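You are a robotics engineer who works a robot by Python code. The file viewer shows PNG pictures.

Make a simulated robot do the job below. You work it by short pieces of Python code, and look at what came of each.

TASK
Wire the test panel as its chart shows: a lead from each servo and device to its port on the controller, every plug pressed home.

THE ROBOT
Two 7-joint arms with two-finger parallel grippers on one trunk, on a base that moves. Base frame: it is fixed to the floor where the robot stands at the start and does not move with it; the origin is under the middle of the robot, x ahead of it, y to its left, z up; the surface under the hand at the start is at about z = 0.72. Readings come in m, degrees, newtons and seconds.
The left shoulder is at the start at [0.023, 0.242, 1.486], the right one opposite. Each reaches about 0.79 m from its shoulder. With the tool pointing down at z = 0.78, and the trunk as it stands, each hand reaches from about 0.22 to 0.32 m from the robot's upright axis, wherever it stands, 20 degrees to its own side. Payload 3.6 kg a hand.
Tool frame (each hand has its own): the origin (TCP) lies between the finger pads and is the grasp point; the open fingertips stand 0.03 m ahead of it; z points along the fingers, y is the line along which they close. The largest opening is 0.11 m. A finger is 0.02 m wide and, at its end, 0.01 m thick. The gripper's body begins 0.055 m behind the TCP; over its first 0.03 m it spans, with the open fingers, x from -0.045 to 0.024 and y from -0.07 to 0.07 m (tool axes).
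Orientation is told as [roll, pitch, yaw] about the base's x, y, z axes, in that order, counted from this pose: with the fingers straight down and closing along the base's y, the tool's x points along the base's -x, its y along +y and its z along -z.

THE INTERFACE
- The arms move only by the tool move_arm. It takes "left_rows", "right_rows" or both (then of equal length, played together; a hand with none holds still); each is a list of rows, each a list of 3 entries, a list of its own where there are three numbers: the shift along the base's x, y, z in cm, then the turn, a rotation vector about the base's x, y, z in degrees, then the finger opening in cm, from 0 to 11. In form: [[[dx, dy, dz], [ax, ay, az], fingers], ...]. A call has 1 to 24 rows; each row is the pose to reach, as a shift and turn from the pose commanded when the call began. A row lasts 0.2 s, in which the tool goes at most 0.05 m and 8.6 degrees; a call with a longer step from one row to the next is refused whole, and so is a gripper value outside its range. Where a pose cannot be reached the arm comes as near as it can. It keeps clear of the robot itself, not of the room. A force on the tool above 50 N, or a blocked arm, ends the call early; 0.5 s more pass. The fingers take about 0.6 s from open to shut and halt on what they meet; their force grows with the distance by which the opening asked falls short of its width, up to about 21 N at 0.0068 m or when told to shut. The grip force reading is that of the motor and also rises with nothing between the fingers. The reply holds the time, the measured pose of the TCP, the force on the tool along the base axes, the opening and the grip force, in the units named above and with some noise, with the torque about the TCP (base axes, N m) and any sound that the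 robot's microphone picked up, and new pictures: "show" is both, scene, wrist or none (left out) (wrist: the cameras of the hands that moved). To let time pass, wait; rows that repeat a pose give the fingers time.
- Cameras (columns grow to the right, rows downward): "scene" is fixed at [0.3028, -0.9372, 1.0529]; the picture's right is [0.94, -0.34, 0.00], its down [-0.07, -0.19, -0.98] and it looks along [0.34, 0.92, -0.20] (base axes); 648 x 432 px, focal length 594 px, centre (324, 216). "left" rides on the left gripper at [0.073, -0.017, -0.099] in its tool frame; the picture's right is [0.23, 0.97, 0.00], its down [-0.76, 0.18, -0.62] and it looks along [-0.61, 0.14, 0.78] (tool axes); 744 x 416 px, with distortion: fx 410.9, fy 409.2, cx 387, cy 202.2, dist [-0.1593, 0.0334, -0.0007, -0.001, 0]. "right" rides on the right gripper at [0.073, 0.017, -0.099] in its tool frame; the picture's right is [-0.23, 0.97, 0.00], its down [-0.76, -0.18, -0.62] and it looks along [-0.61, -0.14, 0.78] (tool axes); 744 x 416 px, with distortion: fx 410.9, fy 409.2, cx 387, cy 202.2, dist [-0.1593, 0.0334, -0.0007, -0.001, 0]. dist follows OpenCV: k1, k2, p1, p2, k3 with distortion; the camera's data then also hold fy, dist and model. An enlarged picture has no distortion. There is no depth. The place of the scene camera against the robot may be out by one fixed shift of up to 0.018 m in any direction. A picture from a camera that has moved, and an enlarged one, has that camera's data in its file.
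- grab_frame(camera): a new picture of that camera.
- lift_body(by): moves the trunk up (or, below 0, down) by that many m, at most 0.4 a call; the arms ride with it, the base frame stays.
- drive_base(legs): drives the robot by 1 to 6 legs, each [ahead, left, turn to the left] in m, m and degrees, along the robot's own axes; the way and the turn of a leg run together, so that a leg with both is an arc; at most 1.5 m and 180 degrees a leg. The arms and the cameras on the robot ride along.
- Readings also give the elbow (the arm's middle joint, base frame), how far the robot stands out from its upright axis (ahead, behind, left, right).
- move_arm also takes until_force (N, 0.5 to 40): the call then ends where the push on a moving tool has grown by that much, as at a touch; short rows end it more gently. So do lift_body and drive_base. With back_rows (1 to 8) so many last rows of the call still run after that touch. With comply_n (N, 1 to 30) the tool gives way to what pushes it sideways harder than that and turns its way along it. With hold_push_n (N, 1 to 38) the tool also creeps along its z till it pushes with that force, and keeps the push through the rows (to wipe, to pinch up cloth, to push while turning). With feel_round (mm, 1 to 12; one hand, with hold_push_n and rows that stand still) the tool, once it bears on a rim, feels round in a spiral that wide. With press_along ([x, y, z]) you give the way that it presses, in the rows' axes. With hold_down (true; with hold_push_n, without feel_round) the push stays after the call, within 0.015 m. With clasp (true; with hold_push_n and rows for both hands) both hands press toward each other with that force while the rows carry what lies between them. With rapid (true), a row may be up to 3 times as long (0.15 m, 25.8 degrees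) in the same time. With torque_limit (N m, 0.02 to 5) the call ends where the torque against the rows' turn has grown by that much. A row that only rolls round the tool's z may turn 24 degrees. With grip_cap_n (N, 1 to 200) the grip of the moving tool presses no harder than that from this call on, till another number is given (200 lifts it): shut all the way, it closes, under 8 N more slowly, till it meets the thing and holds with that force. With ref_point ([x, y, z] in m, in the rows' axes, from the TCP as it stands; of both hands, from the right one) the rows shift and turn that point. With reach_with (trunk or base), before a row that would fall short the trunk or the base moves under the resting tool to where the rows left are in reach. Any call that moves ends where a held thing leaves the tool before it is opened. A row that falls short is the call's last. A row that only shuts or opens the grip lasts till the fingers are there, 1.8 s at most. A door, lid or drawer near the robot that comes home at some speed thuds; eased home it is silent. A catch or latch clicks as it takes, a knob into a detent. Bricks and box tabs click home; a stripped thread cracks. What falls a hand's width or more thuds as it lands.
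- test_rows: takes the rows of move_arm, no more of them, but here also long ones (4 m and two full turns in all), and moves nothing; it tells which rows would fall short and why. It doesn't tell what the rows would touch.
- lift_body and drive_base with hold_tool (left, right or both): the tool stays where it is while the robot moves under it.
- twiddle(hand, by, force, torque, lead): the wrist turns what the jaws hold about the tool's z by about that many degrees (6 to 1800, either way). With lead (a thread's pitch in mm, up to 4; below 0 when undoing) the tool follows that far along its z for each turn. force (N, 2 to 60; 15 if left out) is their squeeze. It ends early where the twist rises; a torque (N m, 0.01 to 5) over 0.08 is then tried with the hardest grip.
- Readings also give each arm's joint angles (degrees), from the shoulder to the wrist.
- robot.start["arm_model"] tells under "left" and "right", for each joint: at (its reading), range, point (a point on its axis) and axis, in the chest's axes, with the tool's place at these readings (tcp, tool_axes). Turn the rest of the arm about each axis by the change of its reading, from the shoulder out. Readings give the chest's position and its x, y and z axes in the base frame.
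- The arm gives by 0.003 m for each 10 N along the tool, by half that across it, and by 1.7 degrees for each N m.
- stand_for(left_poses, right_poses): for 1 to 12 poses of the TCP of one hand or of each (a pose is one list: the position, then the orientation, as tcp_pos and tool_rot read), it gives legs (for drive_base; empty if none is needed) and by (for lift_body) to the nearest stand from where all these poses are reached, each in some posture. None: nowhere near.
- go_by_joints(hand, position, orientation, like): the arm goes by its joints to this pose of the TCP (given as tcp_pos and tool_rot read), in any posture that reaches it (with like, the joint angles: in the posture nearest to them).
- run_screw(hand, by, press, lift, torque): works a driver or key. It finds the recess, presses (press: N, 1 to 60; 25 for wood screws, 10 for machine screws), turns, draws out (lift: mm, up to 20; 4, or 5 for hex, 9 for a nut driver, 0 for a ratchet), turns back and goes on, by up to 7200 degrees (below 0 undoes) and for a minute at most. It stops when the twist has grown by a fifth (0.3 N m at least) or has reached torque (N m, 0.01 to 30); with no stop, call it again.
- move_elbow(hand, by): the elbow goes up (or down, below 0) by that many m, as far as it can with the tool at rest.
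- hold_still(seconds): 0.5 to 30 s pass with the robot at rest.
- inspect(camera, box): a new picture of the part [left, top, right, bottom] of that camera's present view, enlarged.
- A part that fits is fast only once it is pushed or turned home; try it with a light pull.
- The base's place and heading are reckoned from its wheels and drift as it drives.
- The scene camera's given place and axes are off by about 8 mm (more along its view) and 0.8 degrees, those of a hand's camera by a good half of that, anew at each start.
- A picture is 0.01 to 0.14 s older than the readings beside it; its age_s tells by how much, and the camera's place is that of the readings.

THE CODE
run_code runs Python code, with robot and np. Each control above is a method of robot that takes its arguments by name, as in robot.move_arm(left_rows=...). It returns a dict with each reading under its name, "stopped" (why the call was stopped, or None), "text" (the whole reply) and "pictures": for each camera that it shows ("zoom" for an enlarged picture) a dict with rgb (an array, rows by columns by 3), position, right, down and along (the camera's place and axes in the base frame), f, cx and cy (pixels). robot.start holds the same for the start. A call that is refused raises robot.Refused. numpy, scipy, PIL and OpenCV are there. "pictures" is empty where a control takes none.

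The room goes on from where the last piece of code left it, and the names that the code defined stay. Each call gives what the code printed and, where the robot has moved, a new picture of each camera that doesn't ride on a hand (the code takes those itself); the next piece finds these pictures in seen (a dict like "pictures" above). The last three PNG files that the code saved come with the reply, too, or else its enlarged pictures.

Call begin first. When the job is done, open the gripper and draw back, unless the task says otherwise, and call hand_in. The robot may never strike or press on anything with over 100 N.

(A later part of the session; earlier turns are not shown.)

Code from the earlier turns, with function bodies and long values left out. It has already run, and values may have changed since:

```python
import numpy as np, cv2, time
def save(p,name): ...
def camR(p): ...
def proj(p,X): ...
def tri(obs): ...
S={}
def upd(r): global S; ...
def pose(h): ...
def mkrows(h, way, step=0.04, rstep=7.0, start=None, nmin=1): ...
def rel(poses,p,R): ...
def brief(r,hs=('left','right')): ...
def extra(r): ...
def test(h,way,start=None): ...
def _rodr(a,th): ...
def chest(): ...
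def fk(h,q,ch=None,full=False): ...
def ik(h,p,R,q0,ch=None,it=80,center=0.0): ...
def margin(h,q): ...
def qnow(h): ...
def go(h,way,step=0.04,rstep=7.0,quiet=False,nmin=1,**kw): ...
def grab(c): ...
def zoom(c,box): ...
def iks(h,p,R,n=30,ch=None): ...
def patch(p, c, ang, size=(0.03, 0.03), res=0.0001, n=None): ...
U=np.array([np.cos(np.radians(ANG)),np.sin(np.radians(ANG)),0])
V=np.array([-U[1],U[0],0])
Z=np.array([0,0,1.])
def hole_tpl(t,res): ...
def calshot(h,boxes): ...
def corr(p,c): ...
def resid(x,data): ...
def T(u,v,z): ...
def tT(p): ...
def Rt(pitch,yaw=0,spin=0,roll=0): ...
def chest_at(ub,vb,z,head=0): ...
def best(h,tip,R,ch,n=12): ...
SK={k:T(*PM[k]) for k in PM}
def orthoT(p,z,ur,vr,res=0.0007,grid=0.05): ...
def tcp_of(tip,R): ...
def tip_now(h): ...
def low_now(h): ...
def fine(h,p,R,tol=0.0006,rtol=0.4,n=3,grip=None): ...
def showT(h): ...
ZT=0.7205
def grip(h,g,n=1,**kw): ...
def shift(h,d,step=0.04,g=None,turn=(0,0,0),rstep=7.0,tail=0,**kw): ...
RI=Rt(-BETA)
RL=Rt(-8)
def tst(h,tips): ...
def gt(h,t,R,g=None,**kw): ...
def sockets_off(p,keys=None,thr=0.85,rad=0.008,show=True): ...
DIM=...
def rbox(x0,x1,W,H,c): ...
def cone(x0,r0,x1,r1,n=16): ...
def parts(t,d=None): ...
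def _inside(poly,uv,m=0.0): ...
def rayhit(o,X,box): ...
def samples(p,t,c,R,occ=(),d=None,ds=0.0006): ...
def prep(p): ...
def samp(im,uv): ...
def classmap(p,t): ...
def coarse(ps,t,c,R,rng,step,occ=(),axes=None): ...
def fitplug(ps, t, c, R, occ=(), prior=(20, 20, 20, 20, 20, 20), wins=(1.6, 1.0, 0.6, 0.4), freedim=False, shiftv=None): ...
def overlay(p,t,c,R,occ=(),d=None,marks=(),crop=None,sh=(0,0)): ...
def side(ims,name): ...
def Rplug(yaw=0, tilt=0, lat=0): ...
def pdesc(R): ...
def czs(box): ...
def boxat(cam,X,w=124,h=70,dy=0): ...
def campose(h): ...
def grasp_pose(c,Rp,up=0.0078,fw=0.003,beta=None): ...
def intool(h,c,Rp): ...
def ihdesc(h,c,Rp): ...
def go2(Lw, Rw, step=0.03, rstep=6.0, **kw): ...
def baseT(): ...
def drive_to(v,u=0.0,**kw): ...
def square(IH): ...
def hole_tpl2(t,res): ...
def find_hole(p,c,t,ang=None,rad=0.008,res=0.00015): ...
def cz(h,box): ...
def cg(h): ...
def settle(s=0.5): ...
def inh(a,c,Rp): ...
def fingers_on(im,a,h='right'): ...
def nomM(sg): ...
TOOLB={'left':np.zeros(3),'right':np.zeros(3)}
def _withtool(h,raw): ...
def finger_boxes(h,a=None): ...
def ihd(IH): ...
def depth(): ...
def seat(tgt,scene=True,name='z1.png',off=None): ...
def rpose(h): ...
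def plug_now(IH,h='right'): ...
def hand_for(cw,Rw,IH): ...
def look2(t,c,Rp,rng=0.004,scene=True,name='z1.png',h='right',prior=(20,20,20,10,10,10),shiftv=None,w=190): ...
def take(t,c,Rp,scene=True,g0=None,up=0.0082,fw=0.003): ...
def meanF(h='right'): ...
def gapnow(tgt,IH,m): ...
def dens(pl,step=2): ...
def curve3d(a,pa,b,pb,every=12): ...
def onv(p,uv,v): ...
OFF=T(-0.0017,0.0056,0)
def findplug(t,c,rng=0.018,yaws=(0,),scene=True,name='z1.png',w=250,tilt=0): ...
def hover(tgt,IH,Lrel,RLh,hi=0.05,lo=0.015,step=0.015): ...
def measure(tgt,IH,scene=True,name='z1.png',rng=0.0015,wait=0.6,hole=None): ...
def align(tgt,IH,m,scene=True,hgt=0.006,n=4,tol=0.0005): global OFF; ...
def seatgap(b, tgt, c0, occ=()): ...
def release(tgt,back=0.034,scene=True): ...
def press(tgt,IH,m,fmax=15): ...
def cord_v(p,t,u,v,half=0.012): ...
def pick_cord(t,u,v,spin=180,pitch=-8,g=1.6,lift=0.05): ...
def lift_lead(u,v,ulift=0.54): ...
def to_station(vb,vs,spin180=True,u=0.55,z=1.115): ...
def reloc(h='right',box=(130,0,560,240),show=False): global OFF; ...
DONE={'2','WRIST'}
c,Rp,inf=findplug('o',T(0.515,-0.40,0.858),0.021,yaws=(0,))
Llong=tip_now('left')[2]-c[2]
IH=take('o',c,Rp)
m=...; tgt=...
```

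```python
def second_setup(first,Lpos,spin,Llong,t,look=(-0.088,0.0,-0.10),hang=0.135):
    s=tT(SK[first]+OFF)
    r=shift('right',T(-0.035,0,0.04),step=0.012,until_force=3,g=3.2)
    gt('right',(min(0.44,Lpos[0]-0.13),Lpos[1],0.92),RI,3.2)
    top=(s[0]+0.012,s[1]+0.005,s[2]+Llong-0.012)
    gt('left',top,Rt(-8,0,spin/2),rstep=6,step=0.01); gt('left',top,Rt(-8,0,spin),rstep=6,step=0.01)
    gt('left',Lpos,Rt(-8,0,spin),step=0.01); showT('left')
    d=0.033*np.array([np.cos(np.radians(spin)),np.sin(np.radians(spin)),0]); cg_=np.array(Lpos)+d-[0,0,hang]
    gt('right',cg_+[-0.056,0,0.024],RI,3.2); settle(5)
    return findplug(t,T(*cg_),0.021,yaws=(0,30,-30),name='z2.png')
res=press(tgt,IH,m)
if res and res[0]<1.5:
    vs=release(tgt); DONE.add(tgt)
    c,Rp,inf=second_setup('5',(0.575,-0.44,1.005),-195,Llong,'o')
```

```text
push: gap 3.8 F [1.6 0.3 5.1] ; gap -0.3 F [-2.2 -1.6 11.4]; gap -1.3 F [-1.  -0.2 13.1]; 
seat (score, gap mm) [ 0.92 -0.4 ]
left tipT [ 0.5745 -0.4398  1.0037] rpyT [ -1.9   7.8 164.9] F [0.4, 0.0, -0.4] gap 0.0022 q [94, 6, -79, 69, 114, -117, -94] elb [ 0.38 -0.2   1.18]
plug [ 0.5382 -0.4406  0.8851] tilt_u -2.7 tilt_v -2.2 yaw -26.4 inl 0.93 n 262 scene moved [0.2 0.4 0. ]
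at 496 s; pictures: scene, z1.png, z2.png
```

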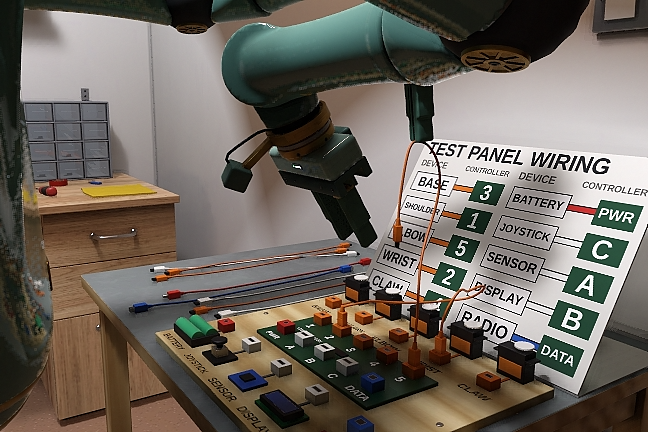

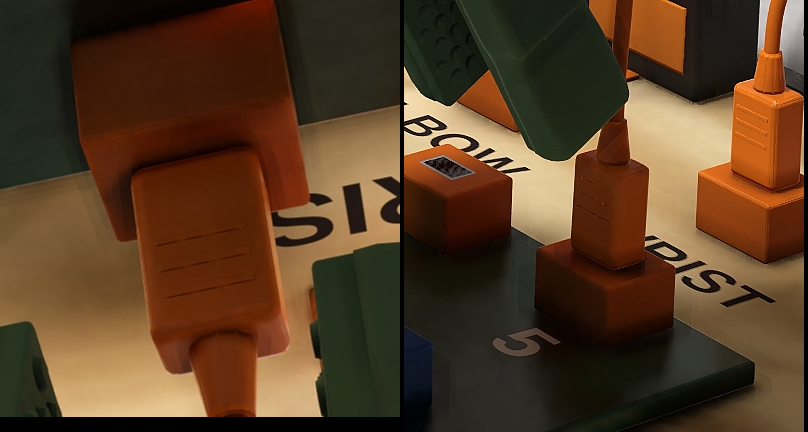

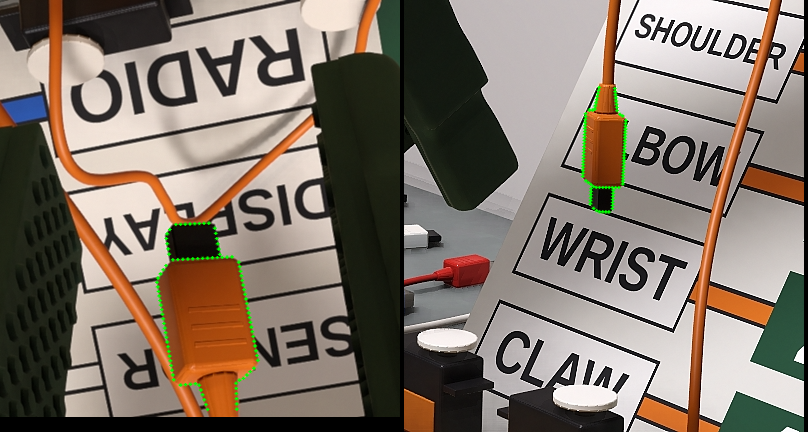

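```python
Lshort=tip_now('left')[2]-c[2]; print(Lshort)
tip,Rg=grasp_pose(c,Rp); go('right',[(tcp_of(tip-0.045*Rp[:,2]+0.015*Z,Rg)-TOOLB['right'],Rg,3.2)],quiet=True)
IH=take('o',c,Rp); showT('right')
def hover(tgt,IH,Lrel,RLh,hi=0.05,lo=0.017,step=0.015,side_=(0,0)):
    s=SK[tgt]+OFF; d=T(side_[0],side_[1],0)
    r=go2(None if Lrel is None else (tcp_of(s+d+T(*Lrel)+(hi-0.003)*Z,RLh),RLh),hand_for(s+d+hi*Z,Rplug(),IH),step=step,until_force=4)
    if r is None or r['stopped']: return False
    r=go2(None if Lrel is None else (tcp_of(s+d+T(*Lrel)+0.004*Z,RLh),RLh),hand_for(s+d+lo*Z,Rplug(),IH),step=0.01,until_force=4)
    if r is None or r['stopped']: return False
    if np.any(d): r=go2(None if Lrel is None else (tcp_of(s+T(*Lrel),RLh),RLh),hand_for(s+lo*Z,Rplug(),IH),step=0.005,until_force=3)
    return r is not None and not r['stopped']
if IH is not None:
    tgt='ELBOW'; RL2=Rt(-15,0,-195)
    ok=hover(tgt,IH,(0.042,-0.01,Lshort-0.006),RL2,hi=0.08,side_=(0,-0.018)); showT('left'); showT('right')
    m=measure(tgt,IH,wait=1.0); save(czs([300,200,540,380]),'z2.png')
```

```text
0.118740400892129
plug [ 0.5363 -0.4418  0.8862] tilt_u -2.0 tilt_v -3.5 yaw -28.6 sc 2.8 inl 0.86 n 152 | fingertip (up,w,fw) [5.3 0.2 6. ] lean 30.9 side -0.8 twist -2.1 [-0.  0.]
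plug [ 0.5376 -0.4403  0.8853] tilt_u -5.9 tilt_v -0.7 yaw -30.1 sc 2.8 inl 0.77 n 132 | fingertip (up,w,fw) [8.9 0.2 1.8] lean 35.8 side -0.2 twist -3.5 [-0.  0.]
gap 0.0121 grip 20.7
right tipT [ 0.5427 -0.4396  0.8958] rpyT [ -3.6 -30.6 -24.6] F [-0.3, -0.5, -0.1] gap 0.0121 q [87, -1, -97, 80, 90, -116, 146] elb [ 0.37 -0.66  1.13]
left tipT [ 0.628  -0.4043  0.8588] rpyT [ -3.8  14.2 164.6] F [0.5, -0.4, 0.2] gap 0.0021 q [79, 7, -80, 59, 86, -93, -114] elb [ 0.37 -0.2   1.1 ]
right tipT [ 0.5901 -0.3942  0.7735] rpyT [  0.2 -36.    0.1] F [-0.4, 0.0, 0.0] gap 0.0121 q [73, -4, -103, 62, 54, -74, 108] elb [ 0.35 -0.64  1.06]
hole [-0.   4.2] sc 0.86 dplug [0.4 0.3 0.2] inl 0.84/67 HAND [-1.3  0.2 10.8] | sc 2.8 tilt_u 5.1 tilt_v -0.3 yaw 0.1 inl 0.89/117 BOTH [-0.4  0.1 10.2]
at 512 s; pictures: scene, z1.png, z2.png
```

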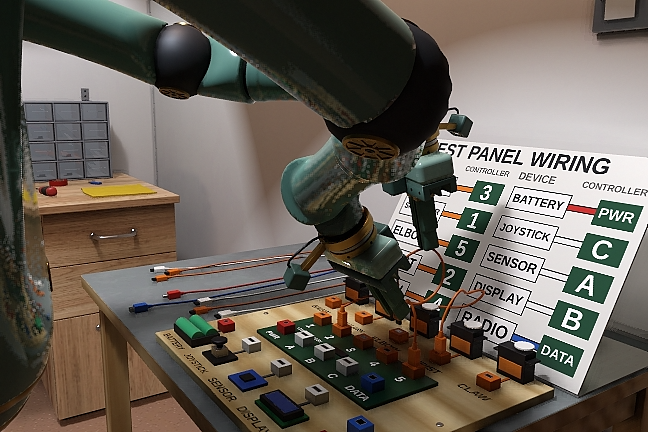

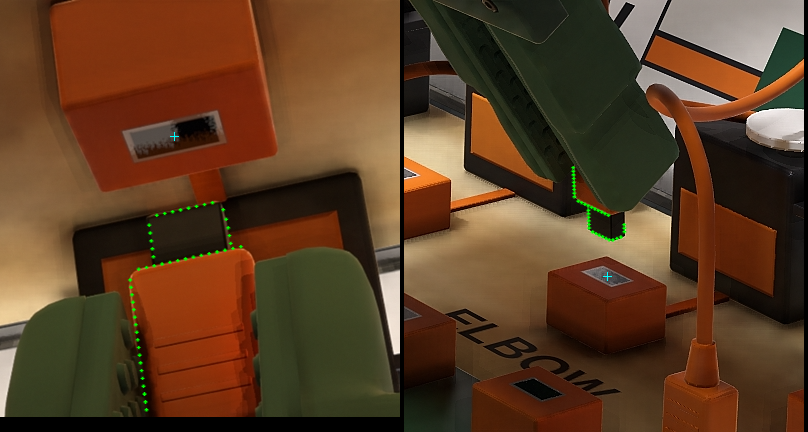

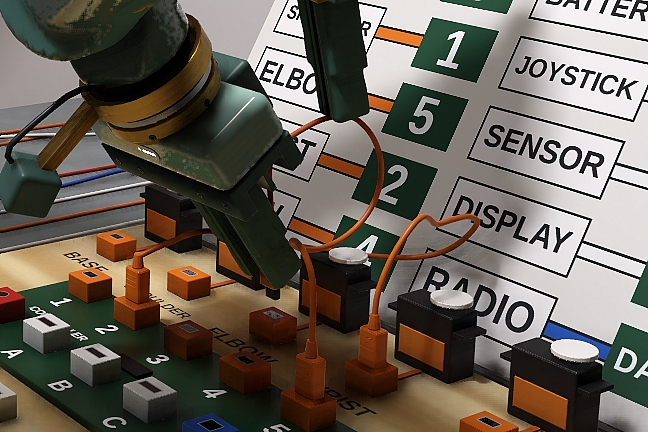

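```python
def setlean(IH,lean):
    b=np.radians(lean); t=np.array([np.sin(b),0,np.cos(b)]); w=np.array([0,1.,0]); return IH[0],np.c_[t,w,np.cross(t,w)]
def take(t,c,Rp,scene=True,g0=None,up=0.0082,fw=0.003,pre=True):
    W=DIM[t][1]/10; g0=W+1.8 if g0 is None else g0; Rp0=Rp.copy()
    tip,Rg=grasp_pose(c,Rp,up,fw); B=TOOLB['right'].copy()
    way=[(tcp_of(tip-0.045*Rp[:,2]+0.012*Z,Rg)-B,Rg,g0)] if pre else []
    r=go('right',way+[(tcp_of(tip-0.025*Rp[:,2],Rg)-B,Rg,g0),(tcp_of(tip,Rg)-B,Rg,g0)],step=0.012,quiet=True)
    if r['stopped'] or 'out of reach' in r['text']: extra(r); return None
    settle()
    # the hand camera alone gives the place in the hand; its size in the picture gives the depth
    c,Rp,inf,vs=look2(t,c,Rp,rng=0.004,scene=scene,name=None,prior=(2,2,2,1.5,0.5,1),shiftv=[1])
    p,R=vs[0]['tool']; tip,Rg=grasp_pose(c,Rp0,up,fw); d=tip-(p+0.03*R[:,2])
    if np.linalg.norm(d)>0.009 or inf['inl']<0.5:
        print('doubtful fit, not shut',d); side([overlay(v,t,c,Rp,crop=400) for v in vs],'z1.png'); return None
    if np.linalg.norm(d)>0.0009: shift('right',d)
    grip('right',W+0.45); grip('right',0); settle()
    R=pose('right')[1]; tt=R.T@Rp0[:,0]; lean=np.degrees(np.arctan2(tt[0],tt[2]))
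    I0=setlean((np.array([0.006,0,0.005]),None),lean); I0=(up*I0[1][:,0]-fw*I0[1][:,2],I0[1])
    a=cz('right',boxat('right',plug_now(I0)[0]+0.004*Z,190,106)); occ=finger_boxes('right',a)
    p,R=a['tool']; c=p+0.03*R[:,2]+R@I0[0]; Rp=R@I0[1]
    c,_=coarse([a],t,c,Rp,(0.002,0.004,0),0.0004,occ,axes=camR(a).T)
    c,Rp,inf=fitplug([a],t,c,Rp,occ,prior=(1,1,1,0.5,0.3,0.5),wins=(0.8,0.5,0.4))
    IH=setlean(inh(a,c,Rp),lean); print('held:',ihd(IH),'inl %.2f/%d'%(inf['inl'],inf['n']),'gap',S['right_finger_gap'])
    global last_take; last_take=overlay(a,t,c,Rp,occ,crop=400); side([last_take],'z1.png')
    if abs(S['right_finger_gap']*1e3-(DIM[t][1]-0.45))>1.0: print('odd gap'); return None
    return IH
cw,_=plug_now(IH); IH=setlean(IH,31.0); go('right',[hand_for(cw,Rplug(),IH)],quiet=True,rstep=2)
m=measure(tgt,IH,name=None); m=align(tgt,IH,m,hgt=0.007)
if m['ok'] and abs(np.degrees(m['R2'][:,0]@U))<2.5:
    side(m['ims'],'z2.png'); res=press(tgt,IH,m)
    if res and res[0]<1.5: vs=release(tgt); DONE.add(tgt)
```

```text
hole [0.1 3.4] sc 0.98 dplug [0.2 0.1 0.3] inl 0.72/68 HAND [-1.2  0.  11.2] | sc 2.7 tilt_u -0.5 tilt_v -1.2 yaw -0.3 inl 0.83/122 BOTH [-0.9 -0.1 10.9]
hole [-1.9  3.5] sc 0.96 dplug [0.3 0.  0.3] inl 0.88/49 HAND [ 0.3 -0.1  6.8] | sc 2.8 tilt_u 0.2 tilt_v -0.5 yaw -0.2 inl 0.80/127 BOTH [-0.4  0.   7.2]
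push: gap 2.9 F [1.1 0.3 6.5] ; gap 0.2 F [ 1.8 -0.2  9. ]; gap 0.4 F [ 1.3 -0.5 13.6]; 
seat (score, gap mm) [ 0.97 -0.2 ]
at 525 s; pictures: scene, z2.png, z1.png
```

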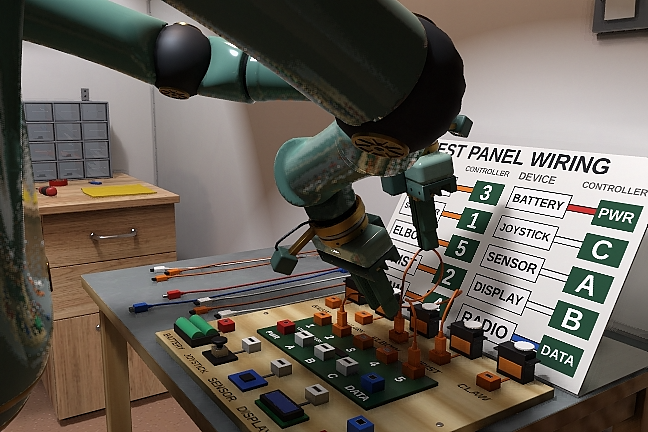

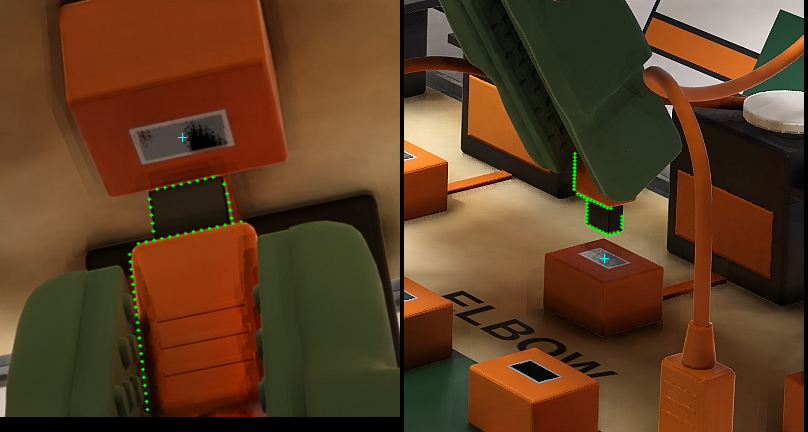

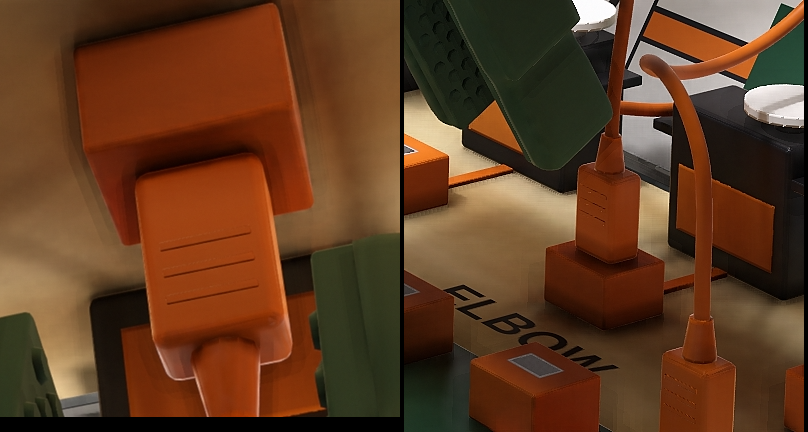

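```python
def right_back(v,u=0.43,z=0.90):
    r=shift('right',T(-0.035,0,0.045),step=0.012,until_force=3)
    if r['stopped']: print('right hand met something'); return False
    gt('right',(u,v,z),Rt(-25,10),8.0); return True
def lay(pos,R,box=[300,200,540,380]):
    r=gt('left',np.array(pos)+tT(OFF),R,step=0.006,rstep=2,until_force=2.5); showT('left')
    grip('left',4.0,2); settle(1)
    p,R=pose('left'); r=shift('left',-0.03*R[:,2],step=0.006,until_force=2.5); settle(1)
    if r['stopped']: extra(r)
    save(cg('right'),'r.png'); save(czs(box),'z1.png')
if right_back(-0.46): lay((0.656,-0.415,0.808),Rt(-25,0,-200))
```

```text
left tipT [ 0.6534 -0.4124  0.8071] rpyT [ -8.9  23.5 158. ] F [0.0, -0.7, 0.1] gap 0.0021 q [74, 5, -84, 54, 68, -76, -121] elb [ 0.36 -0.21  1.07]
at 536 s; pictures: scene, r.png, z1.png
```

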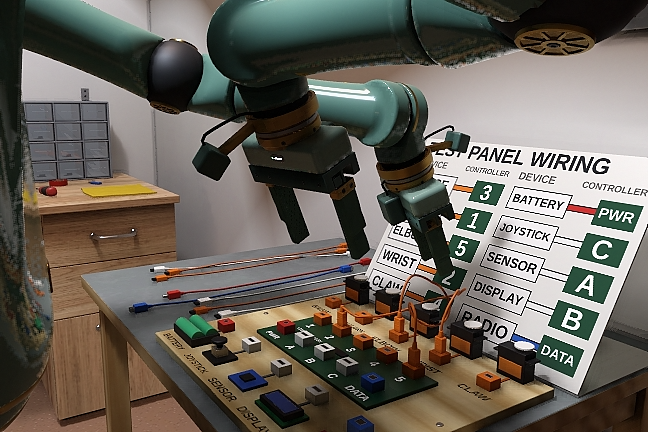

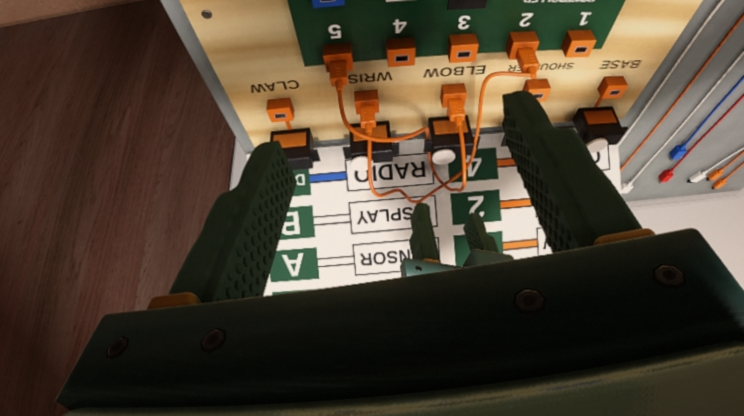

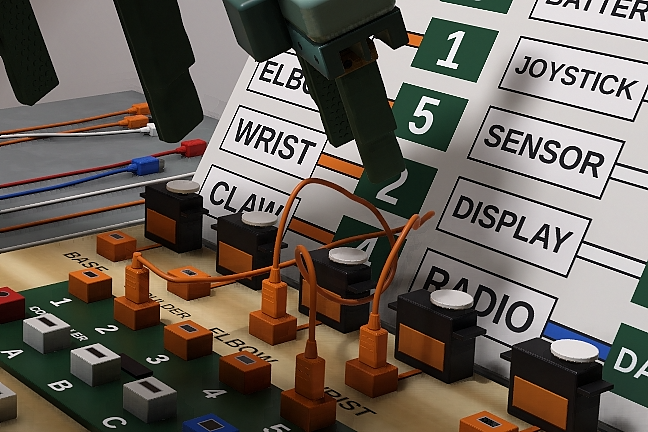

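```python
def leave():
    r=shift('left',T(-0.03,0,0.07),step=0.012,until_force=2.5)
    if r['stopped']: extra(r); return False
    b=baseT(); gt('left',(0.53,b[1]+0.2,1.0),Rt(-8,0,180),3.0)
    gt('right',(0.42,b[1]-0.17,0.98),RI,3.2); return True
if leave():
    drive_to(-0.4)
    gt('left',(0.53,-0.135,0.9),Rt(-8,0,180),1.6); settle()
    pl=cg('left'); save(orthoT(pl,0.722,(0.36,0.6),(-0.25,0.0),0.0006),'o1.png')
    ok=pick_cord('o',0.545,-0.133); save(grab('left'),'l.png')
```

```text
base [-0.0029 -0.3937 12.3   ]
cord at -0.1299 contrast 138 width 3.0 mm; fingertip [ 0.5455 -0.1351  0.7553]
gap 0.0023 low 0.719
gap 0.0023
at 555 s; pictures: scene, o1.png, l.png
```

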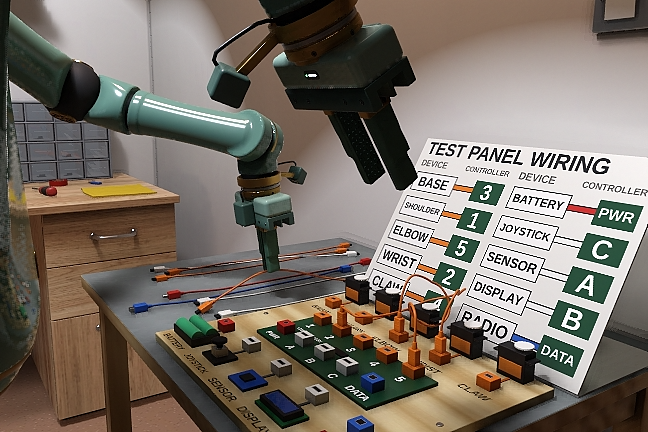

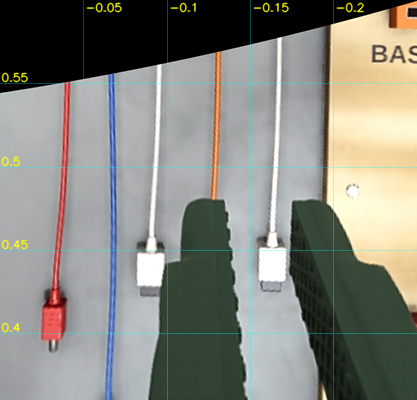

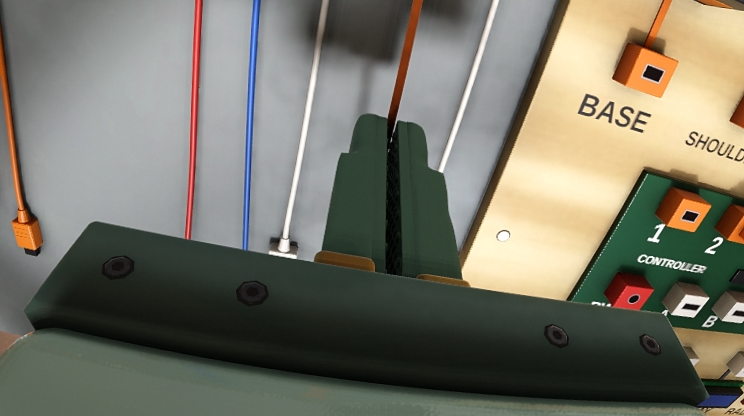

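```python
def to_station(vb,vs,spin180=True,u=0.52,z=1.125,R=Rt(-12)):
    b=baseT(); vrel=vs-vb; v0=tT(tip_now('left'))[1]
    if spin180:
        vm=max(b[1]+vrel,(v0+b[1]+vrel)/2)
        gt('left',(u,vm,z),Rt(-12,0,270),step=0.02,rstep=6)
    gt('left',(u,b[1]+vrel,z),R,step=0.02,rstep=6)
    drive_to(vb); gt('left',(u,vs,z),R); showT('left')
def first_find(t,vs,u=0.52,z=1.125,hang=0.283,yaws=(0,30,-30)):
    cg_=np.array([u-0.028,vs,z-hang])
    gt('right',(u-0.125,vs-0.02,0.93),RI,3.2); gt('right',cg_+[-0.056,0,0.024],RI,3.2); settle(6)
    reloc()
    return findplug(t,T(*cg_),0.021,yaws=yaws,name='z2.png')
lift_lead(0.545,-0.13,0.57); to_station(-0.51,-0.45)
c,Rp,inf=first_find('o',-0.45)
```

```text
base [-0.0006 -0.5111 12.3   ]
left tipT [ 0.5201 -0.4503  1.1252] rpyT [ -0.2 -12.    0.3] F [0.8, -1.1, 0.0] gap 0.0023 q [137, 17, -116, 92, 142, -88, 91] elb [ 0.32 -0.21  1.38]
OFF [-0.8  5.1  0. ] 3 spread [0.5 0.6]
plug [ 0.4998 -0.4501  0.8441] tilt_u 1.5 tilt_v -0.7 yaw 1.6 inl 0.93 n 271 scene moved [0.  0.1 0.6]
at 579 s; pictures: scene, z2.png
```

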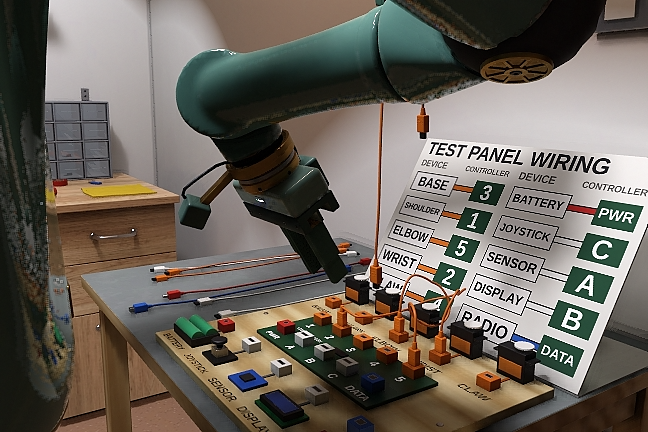

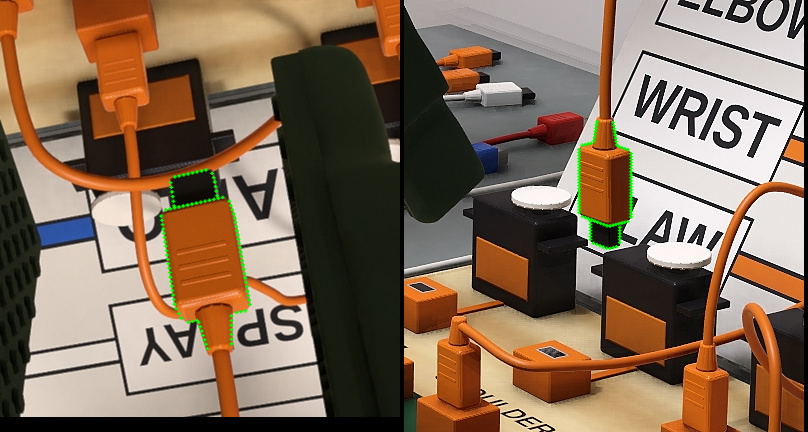

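```python
Llong=tip_now('left')[2]-c[2]; print(Llong)
IH=take('o',c,Rp,pre=False)
if IH is not None:
    tgt='4'; ok=hover(tgt,IH,(0.03,-0.01,Llong-0.008),RL,hi=0.06); showT('left'); showT('right')
    if ok: m=measure(tgt,IH,wait=1.0,name=None); m=align(tgt,IH,m,hgt=0.007); side([last_take]+m['ims'],'z1.png')
```

```text
0.2807136290184089
plug [ 0.4984 -0.4486  0.8446] tilt_u 2.0 tilt_v -0.9 yaw 1.3 sc 3.1 inl 0.83 n 209 | fingertip (up,w,fw) [ 7.1 -0.7  5.4] lean 31.4 side -0.3 twist -0.2 [2.3 1.1]
held: fingertip (up,w,fw) [ 8.9  0.2 -0.3] lean 31.7 side 0.0 twist 0.0 inl 0.93/57 gap 0.0117
left tipT [ 0.5576 -0.4537  1.027 ] rpyT [ 0.  -7.8 -0.3] F [0.0, 0.2, 0.0] gap 0.0023 q [123, 14, -118, 82, 135, -83, 85] elb [ 0.36 -0.22  1.31]
right tipT [ 0.5304 -0.4421  0.7746] rpyT [  0.1 -31.8  -0.1] F [0.6, -0.1, -0.1] gap 0.0117 q [74, -4, -104, 72, 60, -84, 118] elb [ 0.35 -0.71  1.06]
hole [-2.4  6.3] sc 0.97 dplug [ 0.1 -0.  -0.1] inl 0.96/48 HAND [ 1.5 -1.5  6.6] | sc 2.8 tilt_u 1.1 tilt_v -0.2 yaw -0.2 inl 0.85/81 BOTH [-1.1 -1.1  8.3]
hole [-2.4  6. ] sc 0.97 dplug [ 0.1 -0.  -0.1] inl 0.94/48 HAND [ 2.7 -0.7  5. ] | sc 2.9 tilt_u 1.3 tilt_v -0.2 yaw -0.2 inl 0.85/82 BOTH [-0.5 -0.2  7.2]
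hole [-1.8  6.1] sc 0.98 dplug [ 0.1 -0.  -0.1] inl 0.92/48 HAND [2.9 0.3 5. ] | sc 3.0 tilt_u 1.4 tilt_v -0.1 yaw -0.1 inl 0.83/81 BOTH [0.5 0.6 6.6]
hole [-2.2  6.3] sc 0.97 dplug [ 0.1 -0.  -0.1] inl 0.92/48 HAND [ 2.4 -0.   5.1] | sc 2.8 tilt_u 1.3 tilt_v -0.1 yaw -0.2 inl 0.79/81 BOTH [-0.4  0.4  7. ]
hole [-2.2  6.2] sc 0.97 dplug [ 0.1 -0.  -0. ] inl 0.94/48 HAND [2.4 0.  5.1] | sc 2.8 tilt_u 1.5 tilt_v -0.1 yaw -0.2 inl 0.83/81 BOTH [-0.5  0.5  7. ]
at 595 s; pictures: scene, z1.png
```

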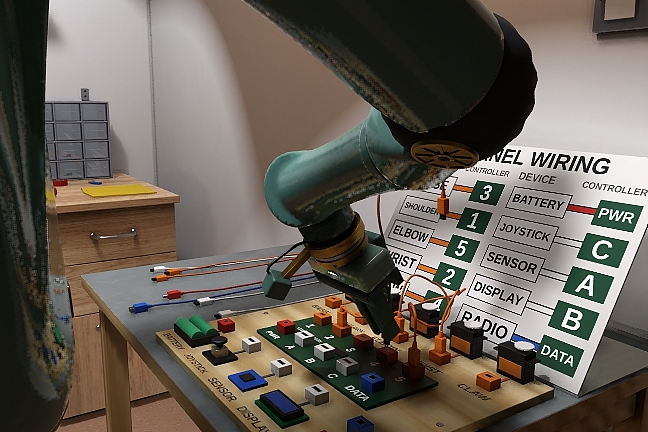

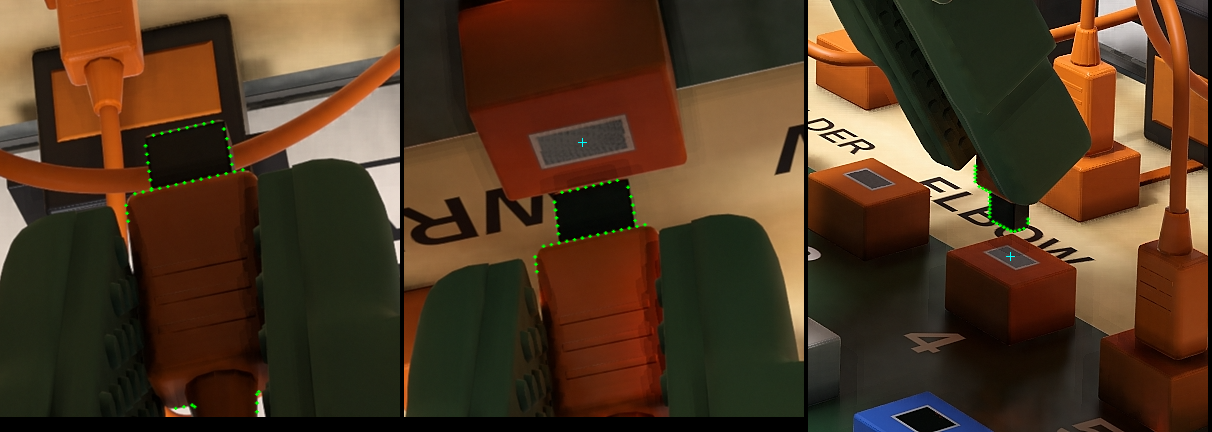

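```python
res=press(tgt,IH,m)
if res and res[0]<1.5:
    vs=release(tgt); DONE.add(tgt)
    c,Rp,inf=second_setup('4',(0.575,-0.50,1.005),-160,Llong,'o',hang=0.122)
```

```text
push: gap 4.9 F [-0.5 -1.3  5.3] ; gap 0.1 F [-0.9 -1.3  9.1]; gap -0.3 F [-1.6 -2.  13.8]; 
seat (score, gap mm) [ 0.9 -0.2]
left tipT [ 0.5745 -0.5015  1.0048] rpyT [   2.5    7.5 -159.8] F [0.0, -0.4, 0.0] gap 0.0023 q [100, 8, -88, 71, 119, -109, -62] elb [ 0.39 -0.26  1.21]
plug [ 0.5382 -0.515   0.8856] tilt_u -1.3 tilt_v -1.7 yaw 14.4 inl 0.93 n 284 scene moved [ 0.1 -0.5  0.5]
at 624 s; pictures: scene, z1.png, z2.png
```

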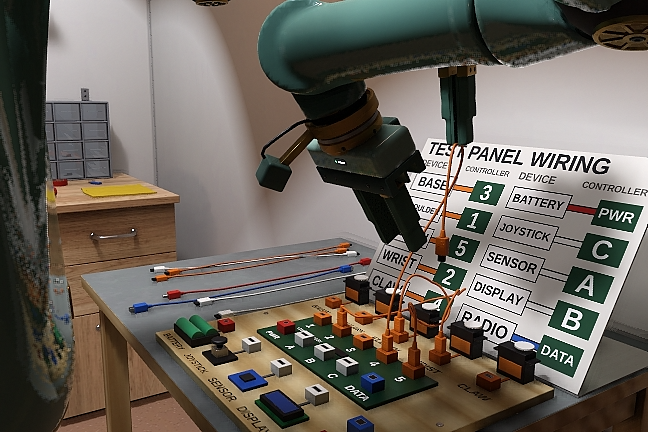

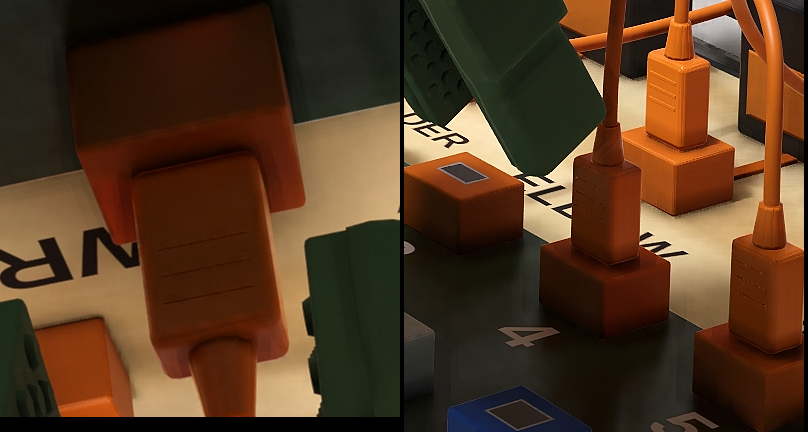

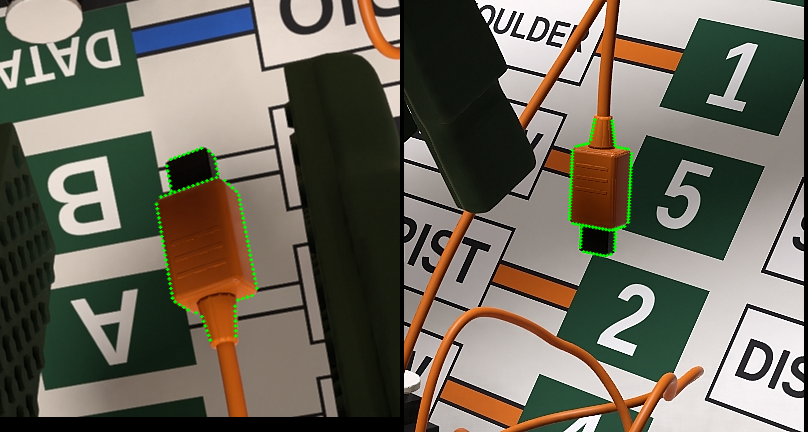

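```python
Lshort=tip_now('left')[2]-c[2]; print(Lshort)
IH=take('o',c,Rp,up=0.009)
if IH is not None:
    tgt='CLAW'; RL2=Rt(-15,0,-160)
    ok=hover(tgt,IH,(0.042,0.02,Lshort-0.008),RL2,hi=0.08); showT('left'); showT('right')
    if ok: m=measure(tgt,IH,wait=1.0,name=None); m=align(tgt,IH,m,hgt=0.007,tol=0.0006); side([last_take]+m['ims'],'z1.png')
```

```text
0.11943537031938767
plug [ 0.5381 -0.5146  0.8847] tilt_u -1.0 tilt_v -1.8 yaw 16.6 sc 3.1 inl 0.90 n 243 | fingertip (up,w,fw) [8.3 1.6 3.4] lean 31.7 side -0.0 twist 2.1 [-1.5 -1.6]
held: fingertip (up,w,fw) [9.1 0.1 2.8] lean 31.7 side 0.0 twist 0.0 inl 0.90/58 gap 0.0117
left tipT [ 0.6281 -0.5271  0.8612] rpyT [   5.2   13.8 -159.4] F [0.3, -0.1, 0.9] gap 0.0023 q [84, -3, -90, 48, 92, -86, -80] elb [ 0.38 -0.32  1.12]
right tipT [ 0.591  -0.5459  0.7728] rpyT [ -0.1 -32.2   0.4] F [-0.3, 0.5, -0.4] gap 0.0117 q [72, 11, -97, 75, 55, -75, 102] elb [ 0.35 -0.79  1.06]
hole [-3.   4.5] sc 0.98 dplug [-0.   0.2  0. ] inl 0.90/49 HAND [ 0.5  3.2 10.6] | sc 2.5 tilt_u 0.6 tilt_v 0.1 yaw 0.4 inl 0.83/123 BOTH [-0.9  3.4 11.5]
hole [-1.9  5.1] sc 0.98 dplug [ 0.  -0.1  0. ] inl 0.98/46 HAND [ 0.7 -0.7  6.2] | sc 2.6 tilt_u 1.3 tilt_v -0.3 yaw 0.3 inl 0.89/121 BOTH [-0.3 -0.5  6.8]
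hole [-1.9  5.1] sc 0.98 dplug [ 0.  -0.1  0. ] inl 0.98/46 HAND [ 0.7 -0.7  6.2] | sc 2.6 tilt_u 1.3 tilt_v -0.3 yaw 0.3 inl 0.90/121 BOTH [-0.3 -0.6  6.9]
hole [-1.7  5.3] sc 0.98 dplug [ 0.  -0.1  0. ] inl 0.89/47 HAND [0.4 0.7 7.4] | sc 2.7 tilt_u 1.0 tilt_v -0.1 yaw 0.2 inl 0.85/121 BOTH [0.3 0.7 7.5]
hole [-2.3  4.6] sc 0.98 dplug [ 0.  -0.1  0. ] inl 0.96/46 HAND [0.3 0.3 6.2] | sc 2.7 tilt_u 1.3 tilt_v -0.2 yaw 0.3 inl 0.87/120 BOTH [-0.6  0.4  6.7]
at 642 s; pictures: scene, z1.png
```

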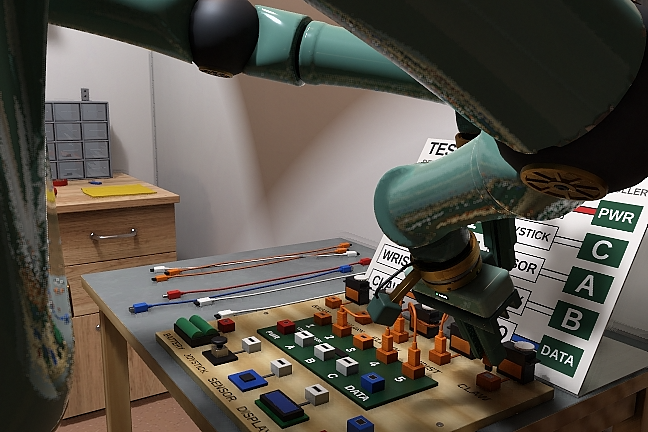

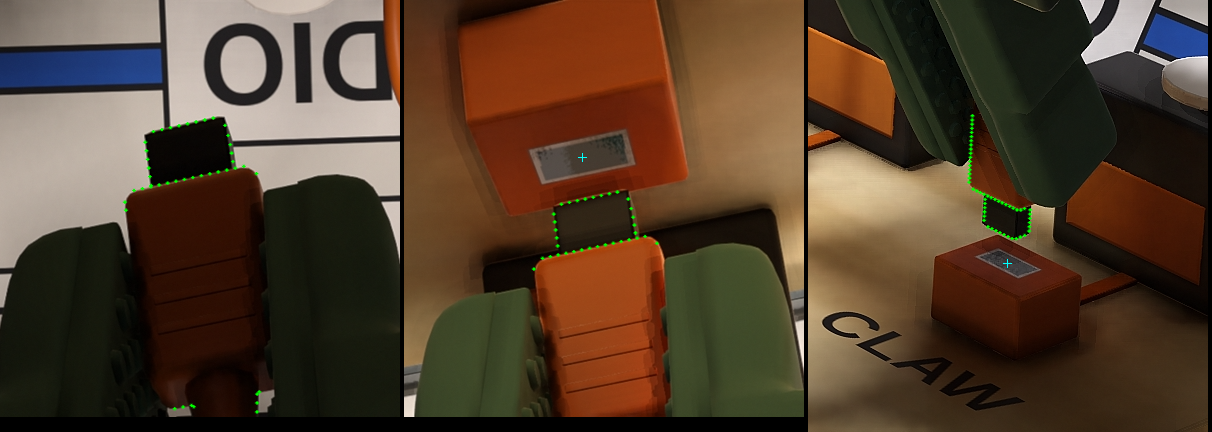

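```python
res=press(tgt,IH,m)
if res and res[0]<1.5:
    vs=release(tgt); DONE.add(tgt); cv2.imwrite('z2.png',cv2.imread('z1.png'))
    if right_back(-0.56): lay((0.656,-0.53,0.81),Rt(-25,0,-160),box=[320,220,560,400])
```

```text
push: gap 4.1 F [0.3 1.  5.3] ; gap -1.2 F [ 1.6  0.5 10.3]; gap -1.2 F [-0.6  0.8 11.8]; gap -1.3 F [-0.6  0.  14.3]; 
seat (score, gap mm) [ 0.93 -0.2 ]
left tipT [ 0.6548 -0.5234  0.8107] rpyT [   9.1   23.5 -158. ] F [-0.3, -0.7, 0.4] gap 0.0023 q [79, -4, -95, 44, 76, -71, -80] elb [ 0.37 -0.33  1.09]
at 664 s; pictures: scene, z2.png, r.png, z1.png
```

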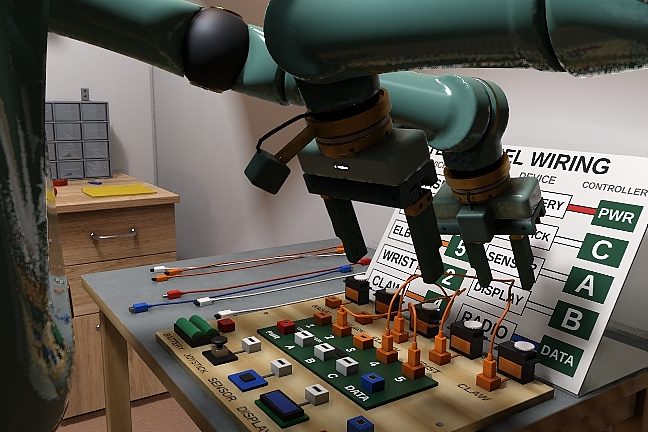

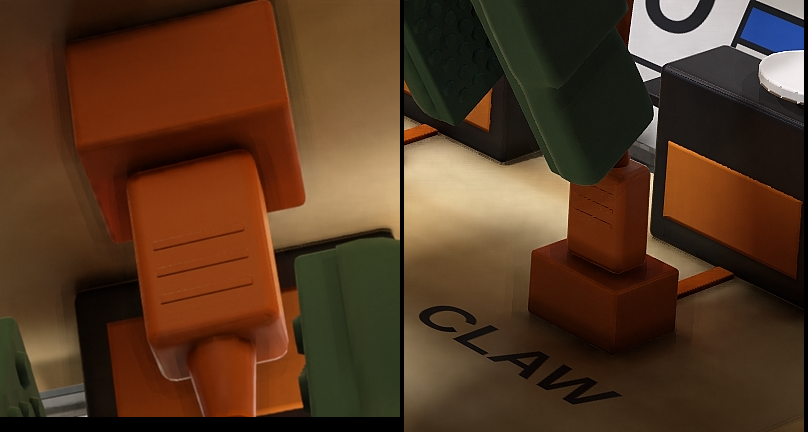

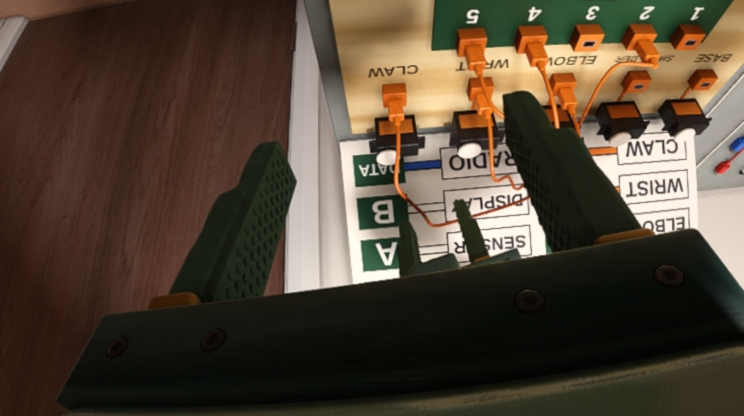

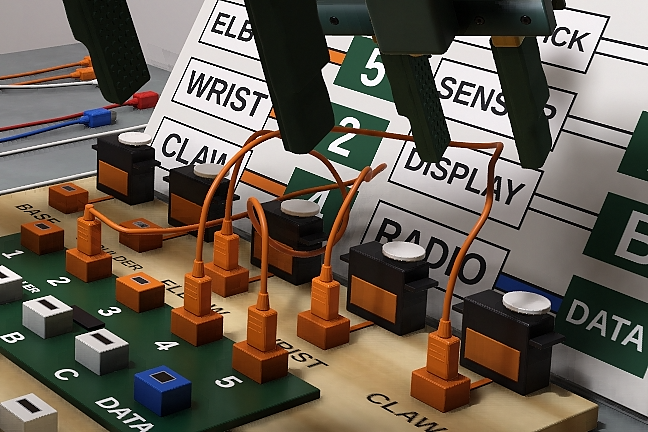

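```python
p,R=pose('left'); r=shift('left',-0.05*R[:,2]-0.008*U,step=0.006,until_force=2.5); print(r['stopped']); settle(1)
save(czs([320,200,560,380]),'z1.png')
```

```text
None
at 667 s; pictures: scene, z1.png
```

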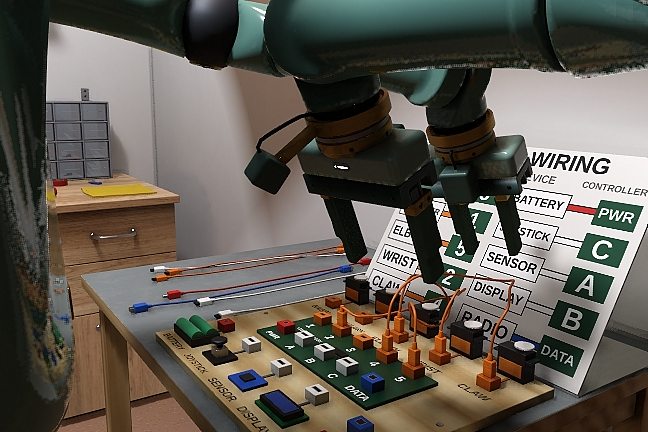

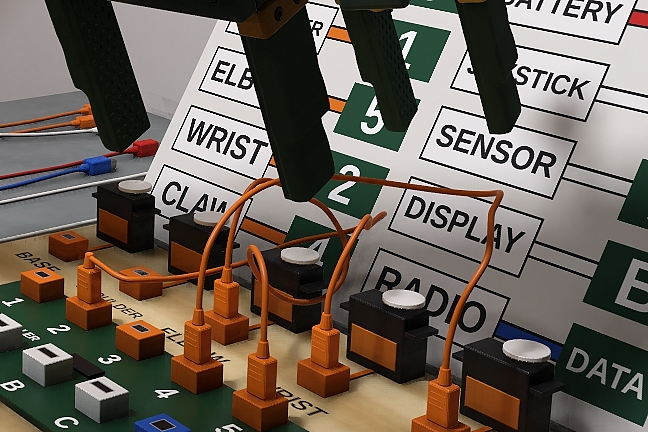

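```python
gt('left',(0.53,-0.32,1.0),Rt(-8,0,250),3.0); gt('left',(0.50,-0.28,1.0),Rt(-8,0,0),3.0); gt('right',(0.42,-0.68,0.98),RI,6.0)
drive_to(-0.2); 
gt('left',(0.53,0.08,0.88),Rt(0,0,0),6.0); settle()
pl=cz('left',[240,0,560,240]); save(pl,'z1.png'); pl=cg('left'); save(orthoT(pl,0.722,(0.48,0.9),(-0.05,0.2),0.0006),'o1.png')
```

```text
base [-0.0018 -0.2143 12.5   ]
at 679 s; pictures: scene, z1.png, o1.png
```

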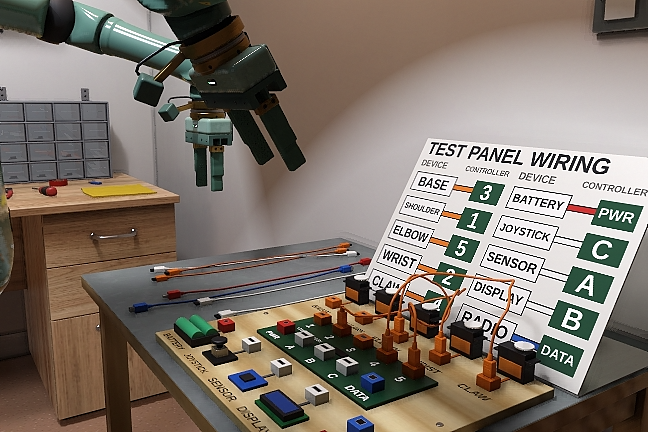

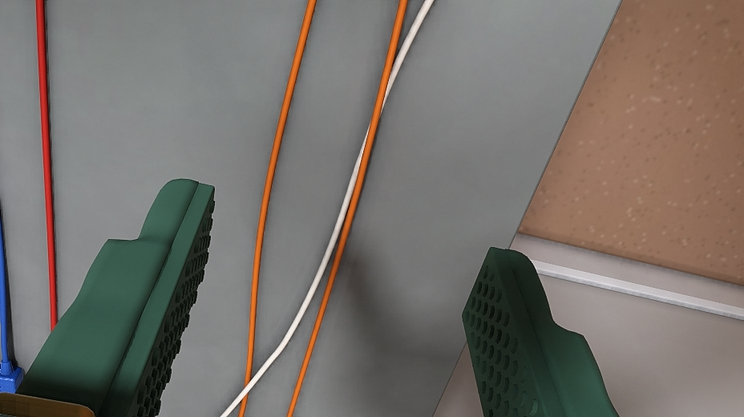

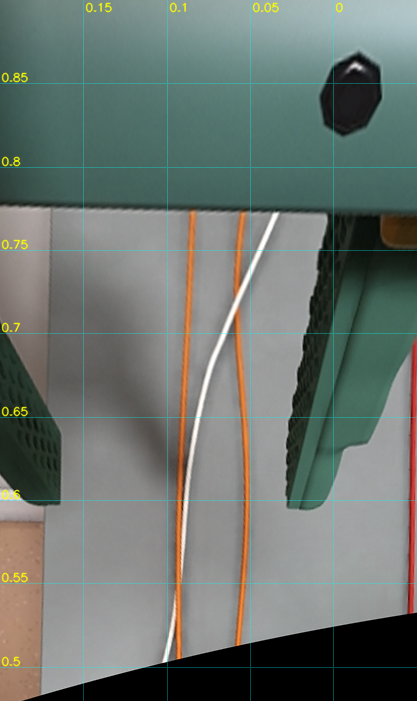

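```python
drive_to(-0.2,0.06); r=upd(robot.lift_body(by=-0.04)); print(r['chest position'])
if tst('left',[((0.715,0.087,0.82),Rt(-15)),((0.715,0.087,0.72),Rt(-15))]):
    ok=pick_cord('o',0.715,0.087,spin=0,pitch=-15,g=1.3); save(grab('left'),'l.png'); print(ok)
```

```text
base [ 0.0619 -0.2052 13.1   ]
[0.1655, -0.1694, 1.1596]
cord at 0.0885 contrast 186 width 2.8 mm; fingertip [0.7174 0.0845 0.7555]
gap 0.002 low 0.721
gap 0.002
True
at 691 s; pictures: scene, l.png
```

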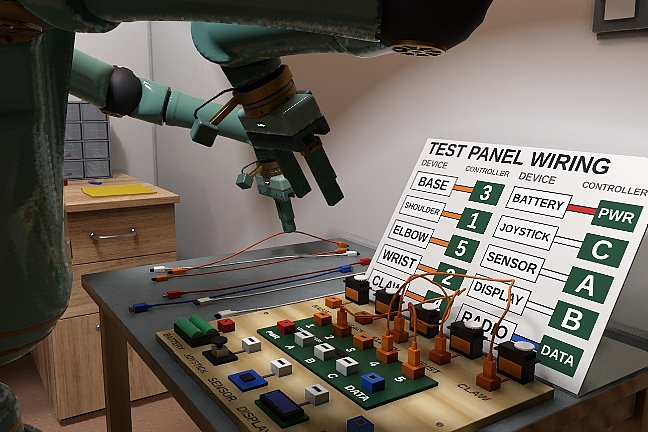

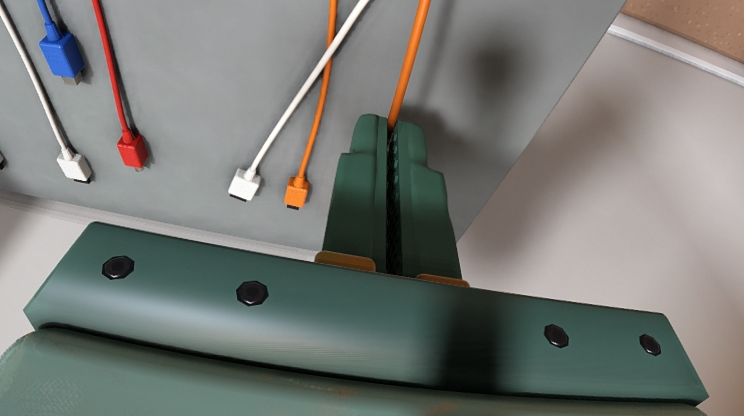

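```python
for u,z in ((0.68,0.86),(0.61,0.945),(0.54,0.99),(0.53,1.07)): gt('left',(u,0.09,z),Rt(-15),step=0.02)
r=upd(robot.lift_body(by=0.04)); drive_to(-0.2,0.0)
gt('left',(0.52,0.08,1.125),Rt(-12))
to_station(-0.33,-0.29,spin180=False)
c,Rp,inf=first_find('o',-0.29,hang=0.272)
```

```text
base [-0.0016 -0.1913 12.8   ]
base [ 0.0023 -0.3334 12.7   ]
left tipT [ 0.5199 -0.2879  1.126 ] rpyT [ -0.4 -11.9   0.3] F [-0.6, -0.5, 0.0] gap 0.0019 q [117, 18, -90, 89, 134, -113, 108] elb [ 0.36 -0.03  1.3 ]
OFF [-0.3 -1.2  0. ] 7 spread [1.2 0.6]
plug [ 0.465  -0.2701  0.8793] tilt_u 0.9 tilt_v 0.5 yaw 0.6 inl 0.95 n 171 scene moved [-0.8  0.8 -2.2]
at 715 s; pictures: scene, z2.png
```

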